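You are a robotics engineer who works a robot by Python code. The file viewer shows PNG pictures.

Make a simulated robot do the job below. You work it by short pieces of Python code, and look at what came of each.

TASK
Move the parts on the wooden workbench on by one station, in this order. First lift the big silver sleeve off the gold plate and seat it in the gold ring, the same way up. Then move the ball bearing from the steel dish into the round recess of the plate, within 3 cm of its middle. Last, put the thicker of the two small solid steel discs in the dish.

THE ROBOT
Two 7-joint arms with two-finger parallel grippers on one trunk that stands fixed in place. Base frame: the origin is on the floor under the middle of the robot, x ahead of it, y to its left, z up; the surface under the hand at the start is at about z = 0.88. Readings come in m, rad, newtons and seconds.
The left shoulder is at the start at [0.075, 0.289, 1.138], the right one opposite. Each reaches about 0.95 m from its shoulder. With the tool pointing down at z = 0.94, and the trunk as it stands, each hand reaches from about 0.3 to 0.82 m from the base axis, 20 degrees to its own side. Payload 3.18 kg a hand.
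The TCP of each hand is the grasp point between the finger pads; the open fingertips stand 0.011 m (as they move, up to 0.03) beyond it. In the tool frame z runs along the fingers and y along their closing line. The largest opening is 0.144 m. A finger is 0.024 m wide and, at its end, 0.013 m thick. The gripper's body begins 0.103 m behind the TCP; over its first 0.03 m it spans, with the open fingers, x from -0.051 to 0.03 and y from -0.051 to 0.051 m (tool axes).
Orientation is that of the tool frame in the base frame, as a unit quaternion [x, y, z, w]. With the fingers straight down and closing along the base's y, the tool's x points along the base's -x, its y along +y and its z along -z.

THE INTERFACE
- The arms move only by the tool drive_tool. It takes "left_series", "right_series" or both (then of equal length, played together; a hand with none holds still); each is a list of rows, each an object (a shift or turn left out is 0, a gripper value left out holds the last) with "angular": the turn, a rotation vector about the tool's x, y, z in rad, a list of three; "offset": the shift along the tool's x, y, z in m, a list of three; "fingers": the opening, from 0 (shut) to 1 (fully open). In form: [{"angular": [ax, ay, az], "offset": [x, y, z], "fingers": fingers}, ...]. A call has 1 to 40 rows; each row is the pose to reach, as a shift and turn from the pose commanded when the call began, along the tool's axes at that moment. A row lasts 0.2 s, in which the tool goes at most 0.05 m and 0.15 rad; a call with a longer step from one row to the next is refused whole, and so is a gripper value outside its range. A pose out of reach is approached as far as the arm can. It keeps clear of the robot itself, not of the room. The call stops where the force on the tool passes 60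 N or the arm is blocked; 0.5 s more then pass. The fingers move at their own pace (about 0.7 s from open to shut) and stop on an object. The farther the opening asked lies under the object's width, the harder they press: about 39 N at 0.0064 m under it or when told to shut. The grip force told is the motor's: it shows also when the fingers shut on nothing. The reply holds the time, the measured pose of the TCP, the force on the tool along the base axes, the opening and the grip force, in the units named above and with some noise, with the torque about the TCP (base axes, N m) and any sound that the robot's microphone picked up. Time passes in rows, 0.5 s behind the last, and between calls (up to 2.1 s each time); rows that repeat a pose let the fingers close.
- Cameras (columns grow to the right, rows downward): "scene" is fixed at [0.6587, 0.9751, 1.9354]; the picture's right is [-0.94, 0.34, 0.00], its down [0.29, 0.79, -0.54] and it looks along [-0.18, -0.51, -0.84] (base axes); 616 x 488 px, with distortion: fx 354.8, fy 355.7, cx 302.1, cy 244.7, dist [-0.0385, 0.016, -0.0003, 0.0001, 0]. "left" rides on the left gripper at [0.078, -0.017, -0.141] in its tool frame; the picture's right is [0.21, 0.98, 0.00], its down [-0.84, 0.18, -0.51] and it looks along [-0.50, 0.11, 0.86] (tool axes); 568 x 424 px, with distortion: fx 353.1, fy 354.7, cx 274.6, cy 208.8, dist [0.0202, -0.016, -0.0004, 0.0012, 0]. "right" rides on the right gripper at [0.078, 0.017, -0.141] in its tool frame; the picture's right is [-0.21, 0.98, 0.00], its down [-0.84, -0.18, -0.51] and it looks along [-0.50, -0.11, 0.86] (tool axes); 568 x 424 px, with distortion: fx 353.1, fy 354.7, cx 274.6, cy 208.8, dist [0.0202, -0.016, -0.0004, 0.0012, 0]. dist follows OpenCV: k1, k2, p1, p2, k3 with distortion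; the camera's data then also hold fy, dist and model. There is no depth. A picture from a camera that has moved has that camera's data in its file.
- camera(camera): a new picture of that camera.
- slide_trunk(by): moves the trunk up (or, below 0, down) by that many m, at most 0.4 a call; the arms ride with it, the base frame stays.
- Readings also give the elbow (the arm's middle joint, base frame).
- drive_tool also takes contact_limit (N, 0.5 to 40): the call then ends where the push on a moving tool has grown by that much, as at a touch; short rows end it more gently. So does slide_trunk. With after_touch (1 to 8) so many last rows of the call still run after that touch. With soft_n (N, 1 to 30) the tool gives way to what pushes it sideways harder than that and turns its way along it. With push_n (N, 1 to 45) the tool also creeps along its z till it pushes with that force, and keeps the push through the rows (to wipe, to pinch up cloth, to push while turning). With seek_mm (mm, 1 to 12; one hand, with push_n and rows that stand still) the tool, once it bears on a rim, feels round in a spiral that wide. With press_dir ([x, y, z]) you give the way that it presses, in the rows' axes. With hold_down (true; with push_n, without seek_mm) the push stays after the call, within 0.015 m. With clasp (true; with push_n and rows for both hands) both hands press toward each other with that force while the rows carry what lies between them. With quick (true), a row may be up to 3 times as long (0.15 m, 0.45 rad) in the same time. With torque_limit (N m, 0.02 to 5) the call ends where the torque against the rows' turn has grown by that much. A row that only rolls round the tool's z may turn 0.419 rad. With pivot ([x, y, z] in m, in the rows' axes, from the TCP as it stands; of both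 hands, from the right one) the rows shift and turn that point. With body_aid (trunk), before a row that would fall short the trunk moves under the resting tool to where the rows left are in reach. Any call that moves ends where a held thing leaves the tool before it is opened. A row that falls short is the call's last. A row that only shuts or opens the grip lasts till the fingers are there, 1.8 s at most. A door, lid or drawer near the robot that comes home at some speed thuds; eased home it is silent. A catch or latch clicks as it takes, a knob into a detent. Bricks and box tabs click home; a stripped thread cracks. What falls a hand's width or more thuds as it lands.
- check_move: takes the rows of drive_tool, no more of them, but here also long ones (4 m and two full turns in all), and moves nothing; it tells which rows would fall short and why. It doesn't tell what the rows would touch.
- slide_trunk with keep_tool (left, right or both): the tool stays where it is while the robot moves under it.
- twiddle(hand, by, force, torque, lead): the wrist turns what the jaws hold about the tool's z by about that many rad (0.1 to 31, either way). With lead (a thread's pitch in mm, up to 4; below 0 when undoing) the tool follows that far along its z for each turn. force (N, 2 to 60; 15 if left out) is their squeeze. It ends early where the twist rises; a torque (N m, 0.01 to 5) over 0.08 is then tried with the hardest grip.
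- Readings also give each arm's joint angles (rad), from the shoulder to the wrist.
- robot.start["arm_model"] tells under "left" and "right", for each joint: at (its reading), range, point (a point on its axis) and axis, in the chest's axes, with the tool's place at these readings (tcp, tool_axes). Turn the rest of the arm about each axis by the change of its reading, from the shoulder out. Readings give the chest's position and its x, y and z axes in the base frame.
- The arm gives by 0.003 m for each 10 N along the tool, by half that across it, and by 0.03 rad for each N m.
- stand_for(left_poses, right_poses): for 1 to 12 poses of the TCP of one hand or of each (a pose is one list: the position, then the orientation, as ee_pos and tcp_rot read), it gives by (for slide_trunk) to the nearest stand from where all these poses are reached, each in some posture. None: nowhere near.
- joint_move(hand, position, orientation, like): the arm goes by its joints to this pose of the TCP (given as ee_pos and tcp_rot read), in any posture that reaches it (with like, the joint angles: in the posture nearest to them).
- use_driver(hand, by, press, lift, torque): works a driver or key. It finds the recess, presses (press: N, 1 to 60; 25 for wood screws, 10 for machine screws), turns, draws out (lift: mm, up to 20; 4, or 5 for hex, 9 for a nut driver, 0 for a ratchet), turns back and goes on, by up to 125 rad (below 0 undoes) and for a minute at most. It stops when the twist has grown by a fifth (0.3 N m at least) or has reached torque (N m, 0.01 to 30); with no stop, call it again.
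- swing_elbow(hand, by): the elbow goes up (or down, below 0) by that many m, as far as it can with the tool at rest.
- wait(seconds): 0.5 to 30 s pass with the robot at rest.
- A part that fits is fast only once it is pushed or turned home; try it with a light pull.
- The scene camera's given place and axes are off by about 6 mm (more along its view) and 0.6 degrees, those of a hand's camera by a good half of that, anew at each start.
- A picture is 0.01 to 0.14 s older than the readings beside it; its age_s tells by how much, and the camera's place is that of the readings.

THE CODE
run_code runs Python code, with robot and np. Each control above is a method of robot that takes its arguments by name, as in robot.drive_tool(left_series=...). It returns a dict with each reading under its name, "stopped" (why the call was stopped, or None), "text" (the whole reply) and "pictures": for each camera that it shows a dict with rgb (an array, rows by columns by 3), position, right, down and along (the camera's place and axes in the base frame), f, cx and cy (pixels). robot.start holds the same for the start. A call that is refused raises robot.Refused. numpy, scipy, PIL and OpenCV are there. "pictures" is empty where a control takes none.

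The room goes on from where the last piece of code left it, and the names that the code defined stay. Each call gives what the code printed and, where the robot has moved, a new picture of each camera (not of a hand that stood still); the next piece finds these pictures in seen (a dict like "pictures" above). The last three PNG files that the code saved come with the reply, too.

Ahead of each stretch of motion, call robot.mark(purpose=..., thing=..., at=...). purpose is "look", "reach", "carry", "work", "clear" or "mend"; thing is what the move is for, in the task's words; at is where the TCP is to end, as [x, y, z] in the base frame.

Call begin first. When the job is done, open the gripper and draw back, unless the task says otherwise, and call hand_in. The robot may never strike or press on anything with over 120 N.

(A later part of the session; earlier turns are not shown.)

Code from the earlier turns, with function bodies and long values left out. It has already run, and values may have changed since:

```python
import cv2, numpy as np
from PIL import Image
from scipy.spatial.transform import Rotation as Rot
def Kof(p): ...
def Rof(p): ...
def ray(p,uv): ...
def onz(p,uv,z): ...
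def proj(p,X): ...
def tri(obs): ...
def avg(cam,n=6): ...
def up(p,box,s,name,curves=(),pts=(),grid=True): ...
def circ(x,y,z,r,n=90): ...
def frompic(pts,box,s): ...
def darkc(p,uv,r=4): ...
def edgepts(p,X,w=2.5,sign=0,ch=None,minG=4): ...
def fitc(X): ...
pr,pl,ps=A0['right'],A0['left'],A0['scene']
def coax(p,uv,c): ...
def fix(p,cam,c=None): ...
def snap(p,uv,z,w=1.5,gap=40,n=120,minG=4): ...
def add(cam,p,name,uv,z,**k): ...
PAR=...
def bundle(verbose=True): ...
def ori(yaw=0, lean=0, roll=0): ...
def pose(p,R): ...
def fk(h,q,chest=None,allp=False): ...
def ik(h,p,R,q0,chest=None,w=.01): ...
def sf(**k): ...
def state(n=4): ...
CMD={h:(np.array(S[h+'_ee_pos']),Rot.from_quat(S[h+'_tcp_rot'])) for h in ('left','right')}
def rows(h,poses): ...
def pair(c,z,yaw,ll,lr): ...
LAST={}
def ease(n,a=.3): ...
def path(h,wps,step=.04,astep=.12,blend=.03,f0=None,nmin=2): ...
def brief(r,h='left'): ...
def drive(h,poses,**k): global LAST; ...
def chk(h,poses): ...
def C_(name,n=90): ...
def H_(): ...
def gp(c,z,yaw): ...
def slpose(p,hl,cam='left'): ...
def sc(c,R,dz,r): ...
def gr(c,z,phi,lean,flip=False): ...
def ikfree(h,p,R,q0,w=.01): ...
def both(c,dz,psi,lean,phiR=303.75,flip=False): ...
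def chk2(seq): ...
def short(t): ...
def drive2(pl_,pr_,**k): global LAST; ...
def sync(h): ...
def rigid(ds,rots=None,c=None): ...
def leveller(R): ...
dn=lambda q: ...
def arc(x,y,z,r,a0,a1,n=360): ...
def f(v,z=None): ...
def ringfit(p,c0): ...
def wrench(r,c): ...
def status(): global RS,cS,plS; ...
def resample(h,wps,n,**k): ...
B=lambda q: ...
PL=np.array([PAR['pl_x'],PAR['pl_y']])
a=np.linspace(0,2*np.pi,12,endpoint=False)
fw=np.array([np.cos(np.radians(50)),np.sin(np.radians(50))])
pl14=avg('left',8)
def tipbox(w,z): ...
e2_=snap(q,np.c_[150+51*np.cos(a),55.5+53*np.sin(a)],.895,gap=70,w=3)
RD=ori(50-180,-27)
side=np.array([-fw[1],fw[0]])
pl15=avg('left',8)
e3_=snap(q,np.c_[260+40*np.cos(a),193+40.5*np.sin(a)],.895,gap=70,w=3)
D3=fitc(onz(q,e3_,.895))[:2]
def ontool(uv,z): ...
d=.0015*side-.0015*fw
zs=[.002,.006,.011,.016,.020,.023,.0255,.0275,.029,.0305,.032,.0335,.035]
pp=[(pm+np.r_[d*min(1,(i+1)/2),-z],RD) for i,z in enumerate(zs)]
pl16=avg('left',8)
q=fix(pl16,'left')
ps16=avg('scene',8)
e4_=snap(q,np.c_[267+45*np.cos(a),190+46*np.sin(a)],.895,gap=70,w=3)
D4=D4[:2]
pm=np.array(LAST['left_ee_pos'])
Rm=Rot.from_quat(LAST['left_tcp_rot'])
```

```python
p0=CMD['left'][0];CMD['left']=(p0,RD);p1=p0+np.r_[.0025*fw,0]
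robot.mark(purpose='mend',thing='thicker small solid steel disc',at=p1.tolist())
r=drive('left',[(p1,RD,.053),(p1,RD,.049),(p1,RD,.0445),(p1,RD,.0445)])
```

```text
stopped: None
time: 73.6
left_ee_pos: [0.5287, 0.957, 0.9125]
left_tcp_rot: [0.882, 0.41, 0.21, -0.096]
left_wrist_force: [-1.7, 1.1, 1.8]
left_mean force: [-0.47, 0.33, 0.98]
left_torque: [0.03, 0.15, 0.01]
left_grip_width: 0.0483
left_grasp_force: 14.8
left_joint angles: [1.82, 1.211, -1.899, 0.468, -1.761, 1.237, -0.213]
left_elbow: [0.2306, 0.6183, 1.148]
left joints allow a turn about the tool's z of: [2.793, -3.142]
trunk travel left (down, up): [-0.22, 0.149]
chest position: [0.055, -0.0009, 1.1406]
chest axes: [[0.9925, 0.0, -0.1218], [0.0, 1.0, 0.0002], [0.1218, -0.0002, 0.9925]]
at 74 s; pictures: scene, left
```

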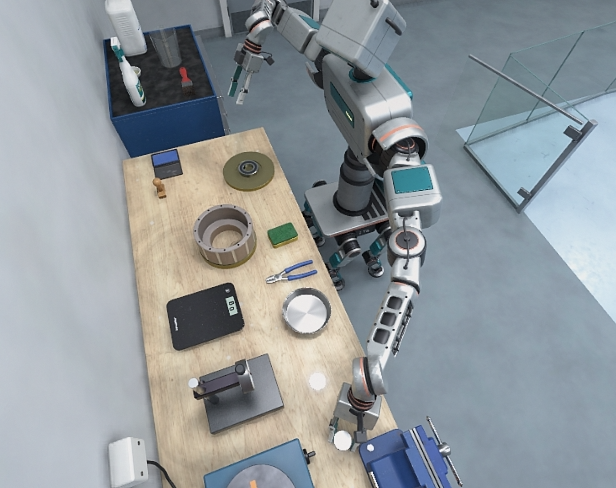

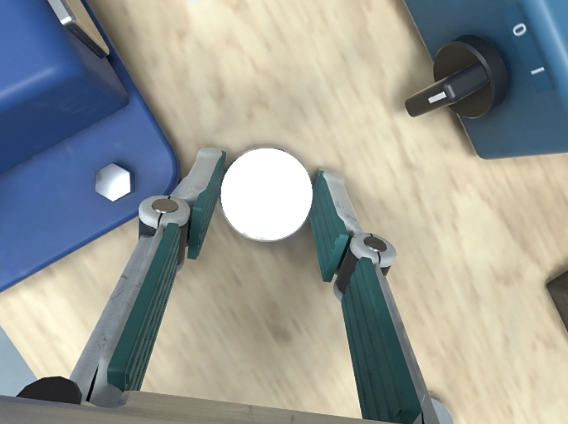

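```python
p0=CMD['left'][0];pg=np.array(LAST['left_ee_pos']);OFF=pg[:2]-D4
DI=np.array([PAR['d_x'],PAR['d_y']]);zpl=pg[2]+(.894-.8815)
robot.mark(purpose='carry',thing='thicker small solid steel disc',at=[*(DI+OFF).tolist(),float(zpl)])
r=drive('left',path('left',[(p0+np.r_[-.006*fw,.02],RD)],step=.008))
pl17=avg('left',3);q=fix(pl17,'left')
e5_=snap(q,np.c_[267+45*np.cos(a),194.5+46*np.sin(a)],.915,gap=70,w=3);print(cv2.fitEllipse(e5_.astype(np.float32)),len(e5_),fitc(onz(q,e5_,.915)))
cen=np.array(cv2.fitEllipse(e5_.astype(np.float32))[0])
if not r['stopped'] and r['left_grasp_force']>10 and np.linalg.norm(cen-[267,194.5])<2.5 and len(e5_)>90:
    CMD['left']=(np.array(r['left_ee_pos']),RD)
    pp=path('left',[([.52,.88,.965],RD),([.505,.72,.985],RD),([*(DI+OFF),.985],RD),([*(DI+OFF),zpl+.012],RD)],step=.033,blend=.03)
    t=robot.check_move(left_series=rows('left',pp))['text'];print(t)
    if 'every row' in t: r=drive('left',pp)
```

```text
stopped: None
time: 74.7
left_ee_pos: [0.5234, 0.9521, 0.9318]
left_tcp_rot: [0.882, 0.411, 0.211, -0.094]
left_wrist_force: [0.0, 0.4, -2.0]
left_torque: [0.02, 0.0, 0.0]
left_grip_width: 0.0483
left_grasp_force: 15.0
left_joint angles: [1.909, 1.257, -1.922, 0.56, -1.845, 1.281, -0.178]
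left_elbow: [0.2154, 0.6263, 1.1565]
left joints allow a turn about the tool's z of: [2.793, -3.142]
trunk travel left (down, up): [-0.22, 0.149]
chest position: [0.0552, -0.0006, 1.1405]
chest axes: [[0.9925, 0.0, -0.122], [0.0, 1.0, -0.0001], [0.122, 0.0001, 0.9925]]
((266.3223571777344, 194.0409698486328), (91.76487731933594, 93.04313659667969), 177.4756317138672) 120 [0.5272 0.9573 0.023  0.0001]
every row is in reach
stopped: None
time: 78.5
left_ee_pos: [0.4976, 0.5972, 0.9382]
left_tcp_rot: [0.882, 0.411, 0.211, -0.094]
left_wrist_force: [-0.3, -0.3, -2.4]
left_torque: [-0.01, 0.02, -0.01]
left_grip_width: 0.0483
left_grasp_force: 15.4
left_joint angles: [1.988, 1.539, -1.801, 2.061, -2.58, 1.854, 0.799]
left_elbow: [0.1166, 0.6492, 1.1431]
left joints allow a turn about the tool's z of: [3.84, -2.094]
trunk travel left (down, up): [-0.22, 0.149]
chest position: [0.0554, -0.0006, 1.1405]
chest axes: [[0.9925, 0.0, -0.1223], [0.0, 1.0, -0.0001], [0.1223, 0.0001, 0.9925]]
at 78 s; pictures: scene, left
```

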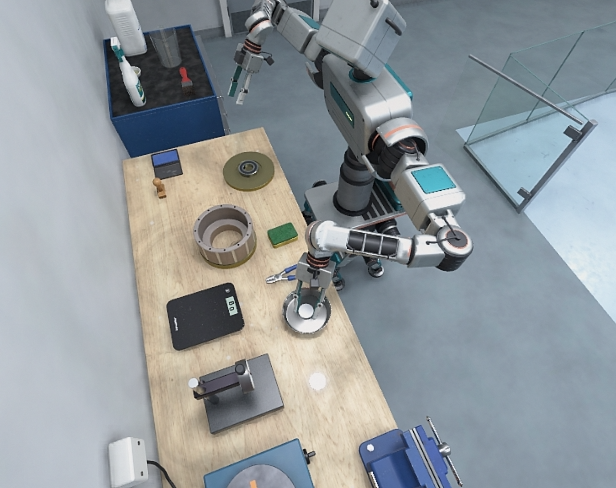

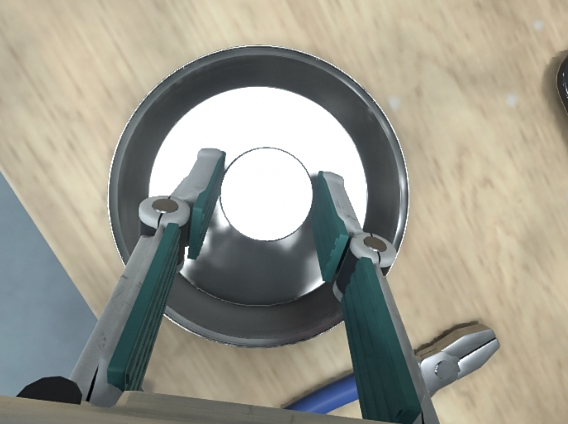

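```python
p0=np.array(LAST['left_ee_pos']);CMD['left']=(p0,RD)
zs=[.002,.005,.008,.0105,.0125,.014,.0155,.017,.0185,.02]
robot.mark(purpose='carry',thing='thicker small solid steel disc',at=(p0-[0,0,.013]).tolist())
r=drive('left',[(p0-[0,0,z],RD) for z in zs],contact_limit=2.5)
if r['stopped'] and r['left_ee_pos'][2]<.929:
    p1=np.array(r['left_ee_pos']);CMD['left']=(p1,RD)
    end=np.array([.455,.56,1.10])
    robot.mark(purpose='clear',thing='thicker small solid steel disc',at=end.tolist())
    pp=[(p1,RD,.056),(p1,RD,.068)]+path('left',[(p1+[0,0,.06],RD,.068),(end,ori(-125,-15),.068)],f0=.068,step=.03)
    t=robot.check_move(left_series=rows('left',pp))['text'];print(t)
    if 'every row' in t: r=drive('left',pp)
```

```text
stopped: stopped in row 8 (left hand): the force on the tool changed by as much as was asked; the commanded pose now lies on the row's line, as far along as the tool got
time: 80.5
left_ee_pos: [0.4971, 0.5975, 0.9267]
left_tcp_rot: [0.882, 0.411, 0.211, -0.094]
left_wrist_force: [-0.4, -0.2, -1.7]
left_torque: [-0.05, 0.03, -0.01]
left_grip_width: 0.0483
left_grasp_force: 15.1
left_joint angles: [1.963, 1.543, -1.808, 2.063, -2.58, 1.82, 0.827]
left_elbow: [0.1162, 0.6514, 1.1417]
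left joints allow a turn about the tool's z of: [3.84, -2.094]
trunk travel left (down, up): [-0.22, 0.149]
chest position: [0.0553, -0.0006, 1.1405]
chest axes: [[0.9925, 0.0, -0.1222], [0.0, 1.0, -0.0001], [0.1222, 0.0001, 0.9925]]
stopped in row 8 (left hand): the force on the tool changed by as much as was asked; the commanded pose now lies on the row's line, as far along as the tool got
every row is in reach
stopped: None
time: 83.7
left_ee_pos: [0.4538, 0.5594, 1.1008]
left_tcp_rot: [0.88, 0.456, 0.116, -0.056]
left_wrist_force: [0.1, 0.4, 0.3]
left_torque: [0.05, -0.04, 0.05]
left_grip_width: 0.0673
left_grasp_force: 0.1
left_joint angles: [2.374, 1.407, -1.728, 1.913, -2.635, 2.615, 0.328]
left_elbow: [0.1496, 0.641, 1.1921]
left joints allow a turn about the tool's z of: [3.491, -2.793]
trunk travel left (down, up): [-0.22, 0.149]
chest position: [0.0547, -0.0008, 1.141]
chest axes: [[0.9927, 0.0, -0.1208], [0.0, 1.0, 0.0001], [0.1208, -0.0001, 0.9927]]
at 84 s; pictures: scene, left
```

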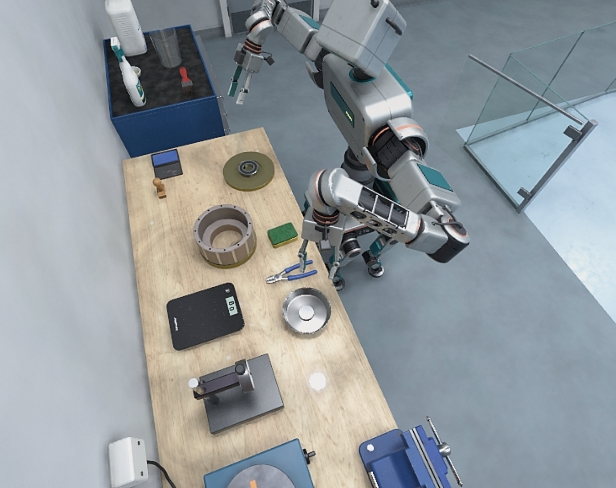

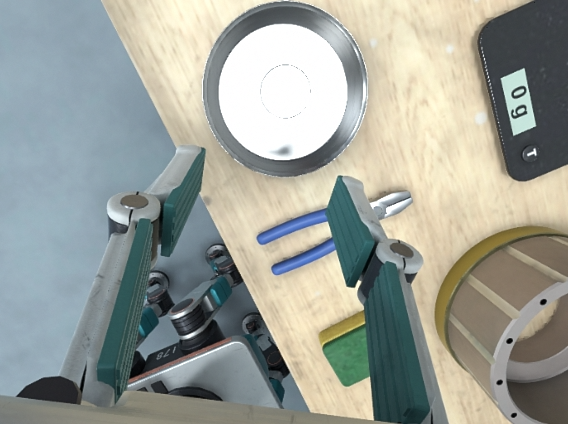

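```python
psE=avg('scene',8);prE=avg('right',6);plE=avg('left',6)
A_=ps['rgb'][110:488,110:470];B_=psE['rgb'][110:488,110:470]
Image.fromarray(cv2.resize(np.hstack([A_,B_]),None,fx=2,fy=2,interpolation=cv2.INTER_CUBIC)).save('a.png')
up(fix(psE,'scene'),(185,140,340,340),5,'b.png',[circ(*PL,.9095,.0348,24),C_('pl_b',50),C_('ring_ob',50),C_('d_rim',40)])
up(fix(prE,'right'),(360,0,568,130),5,'c.png',[circ(*PL,.9095,.0348,50)])
```

```text
at 84 s; pictures: a.png, b.png, c.png
```

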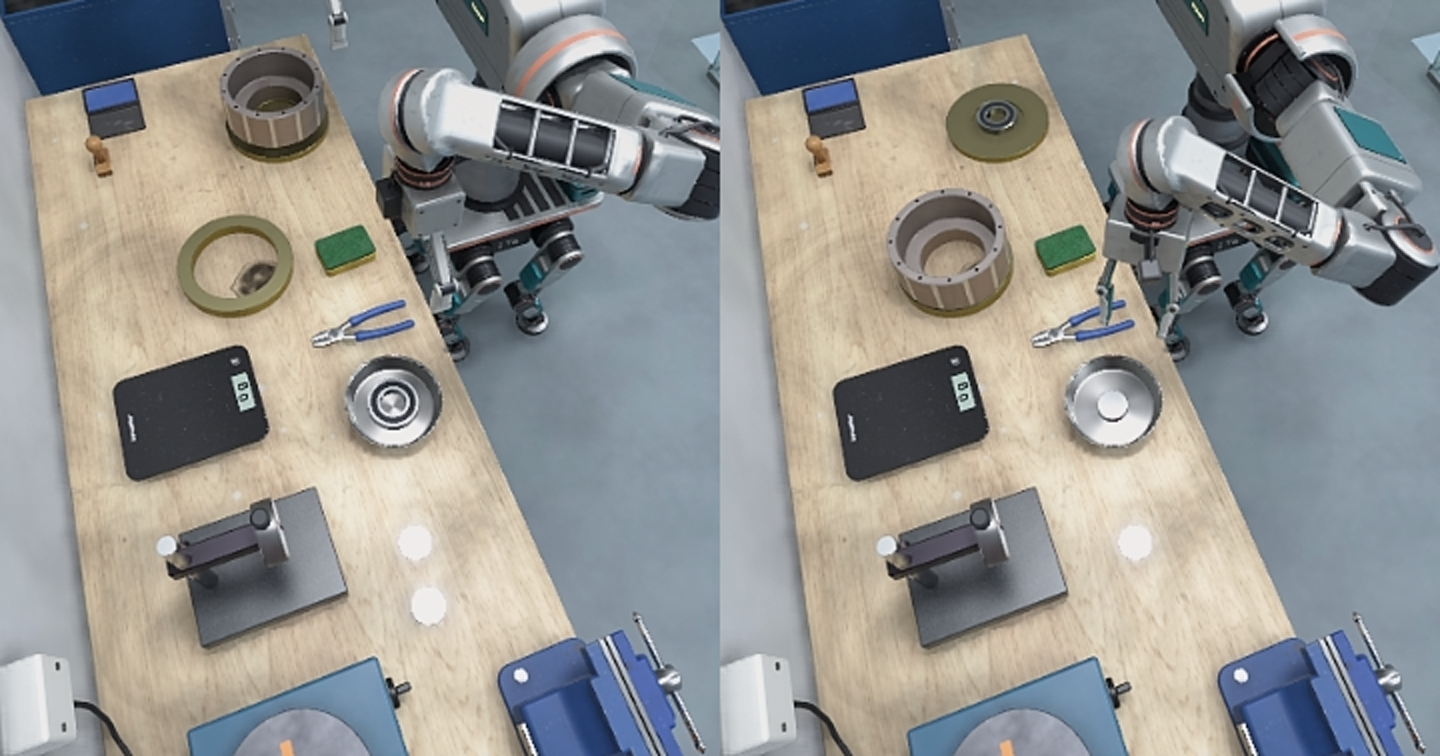

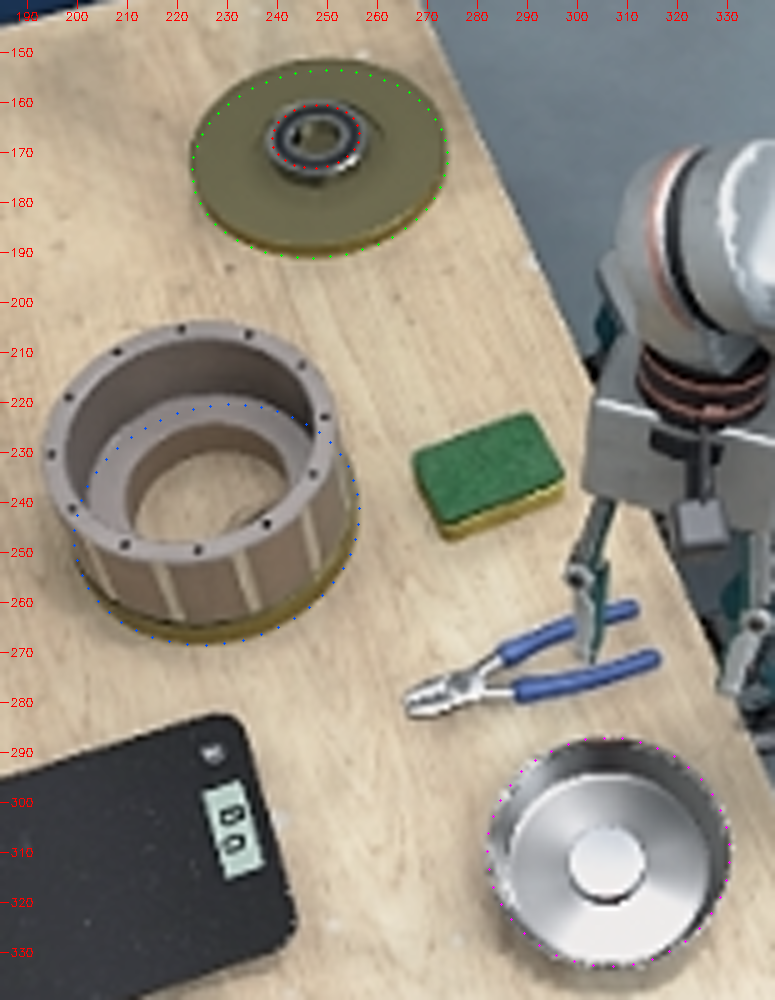

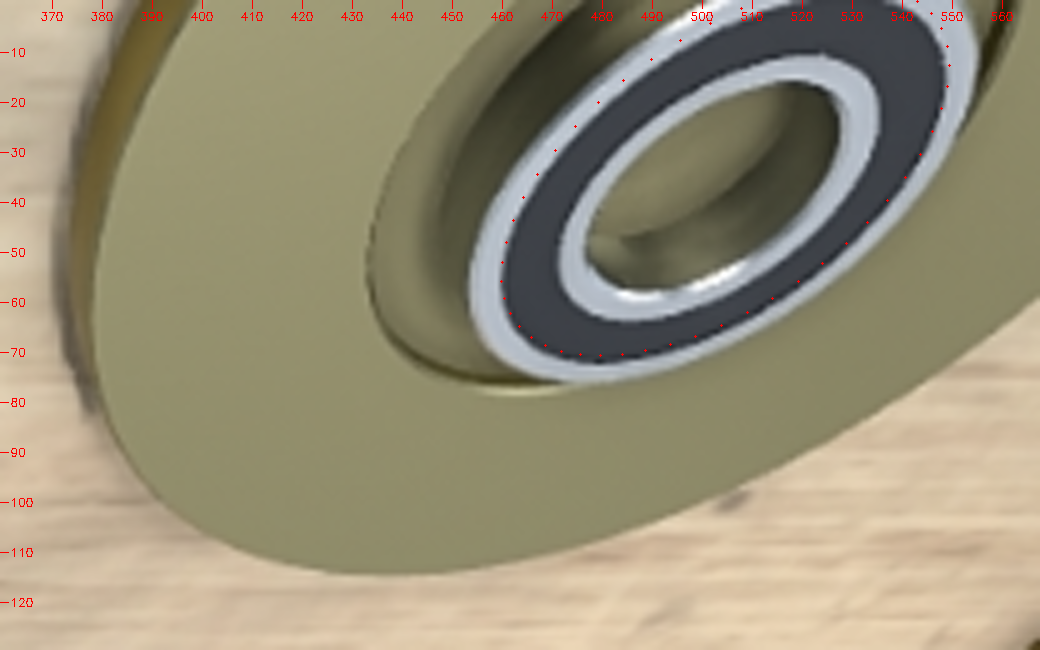

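Request:
hand_in()

```text
Handed in.
```

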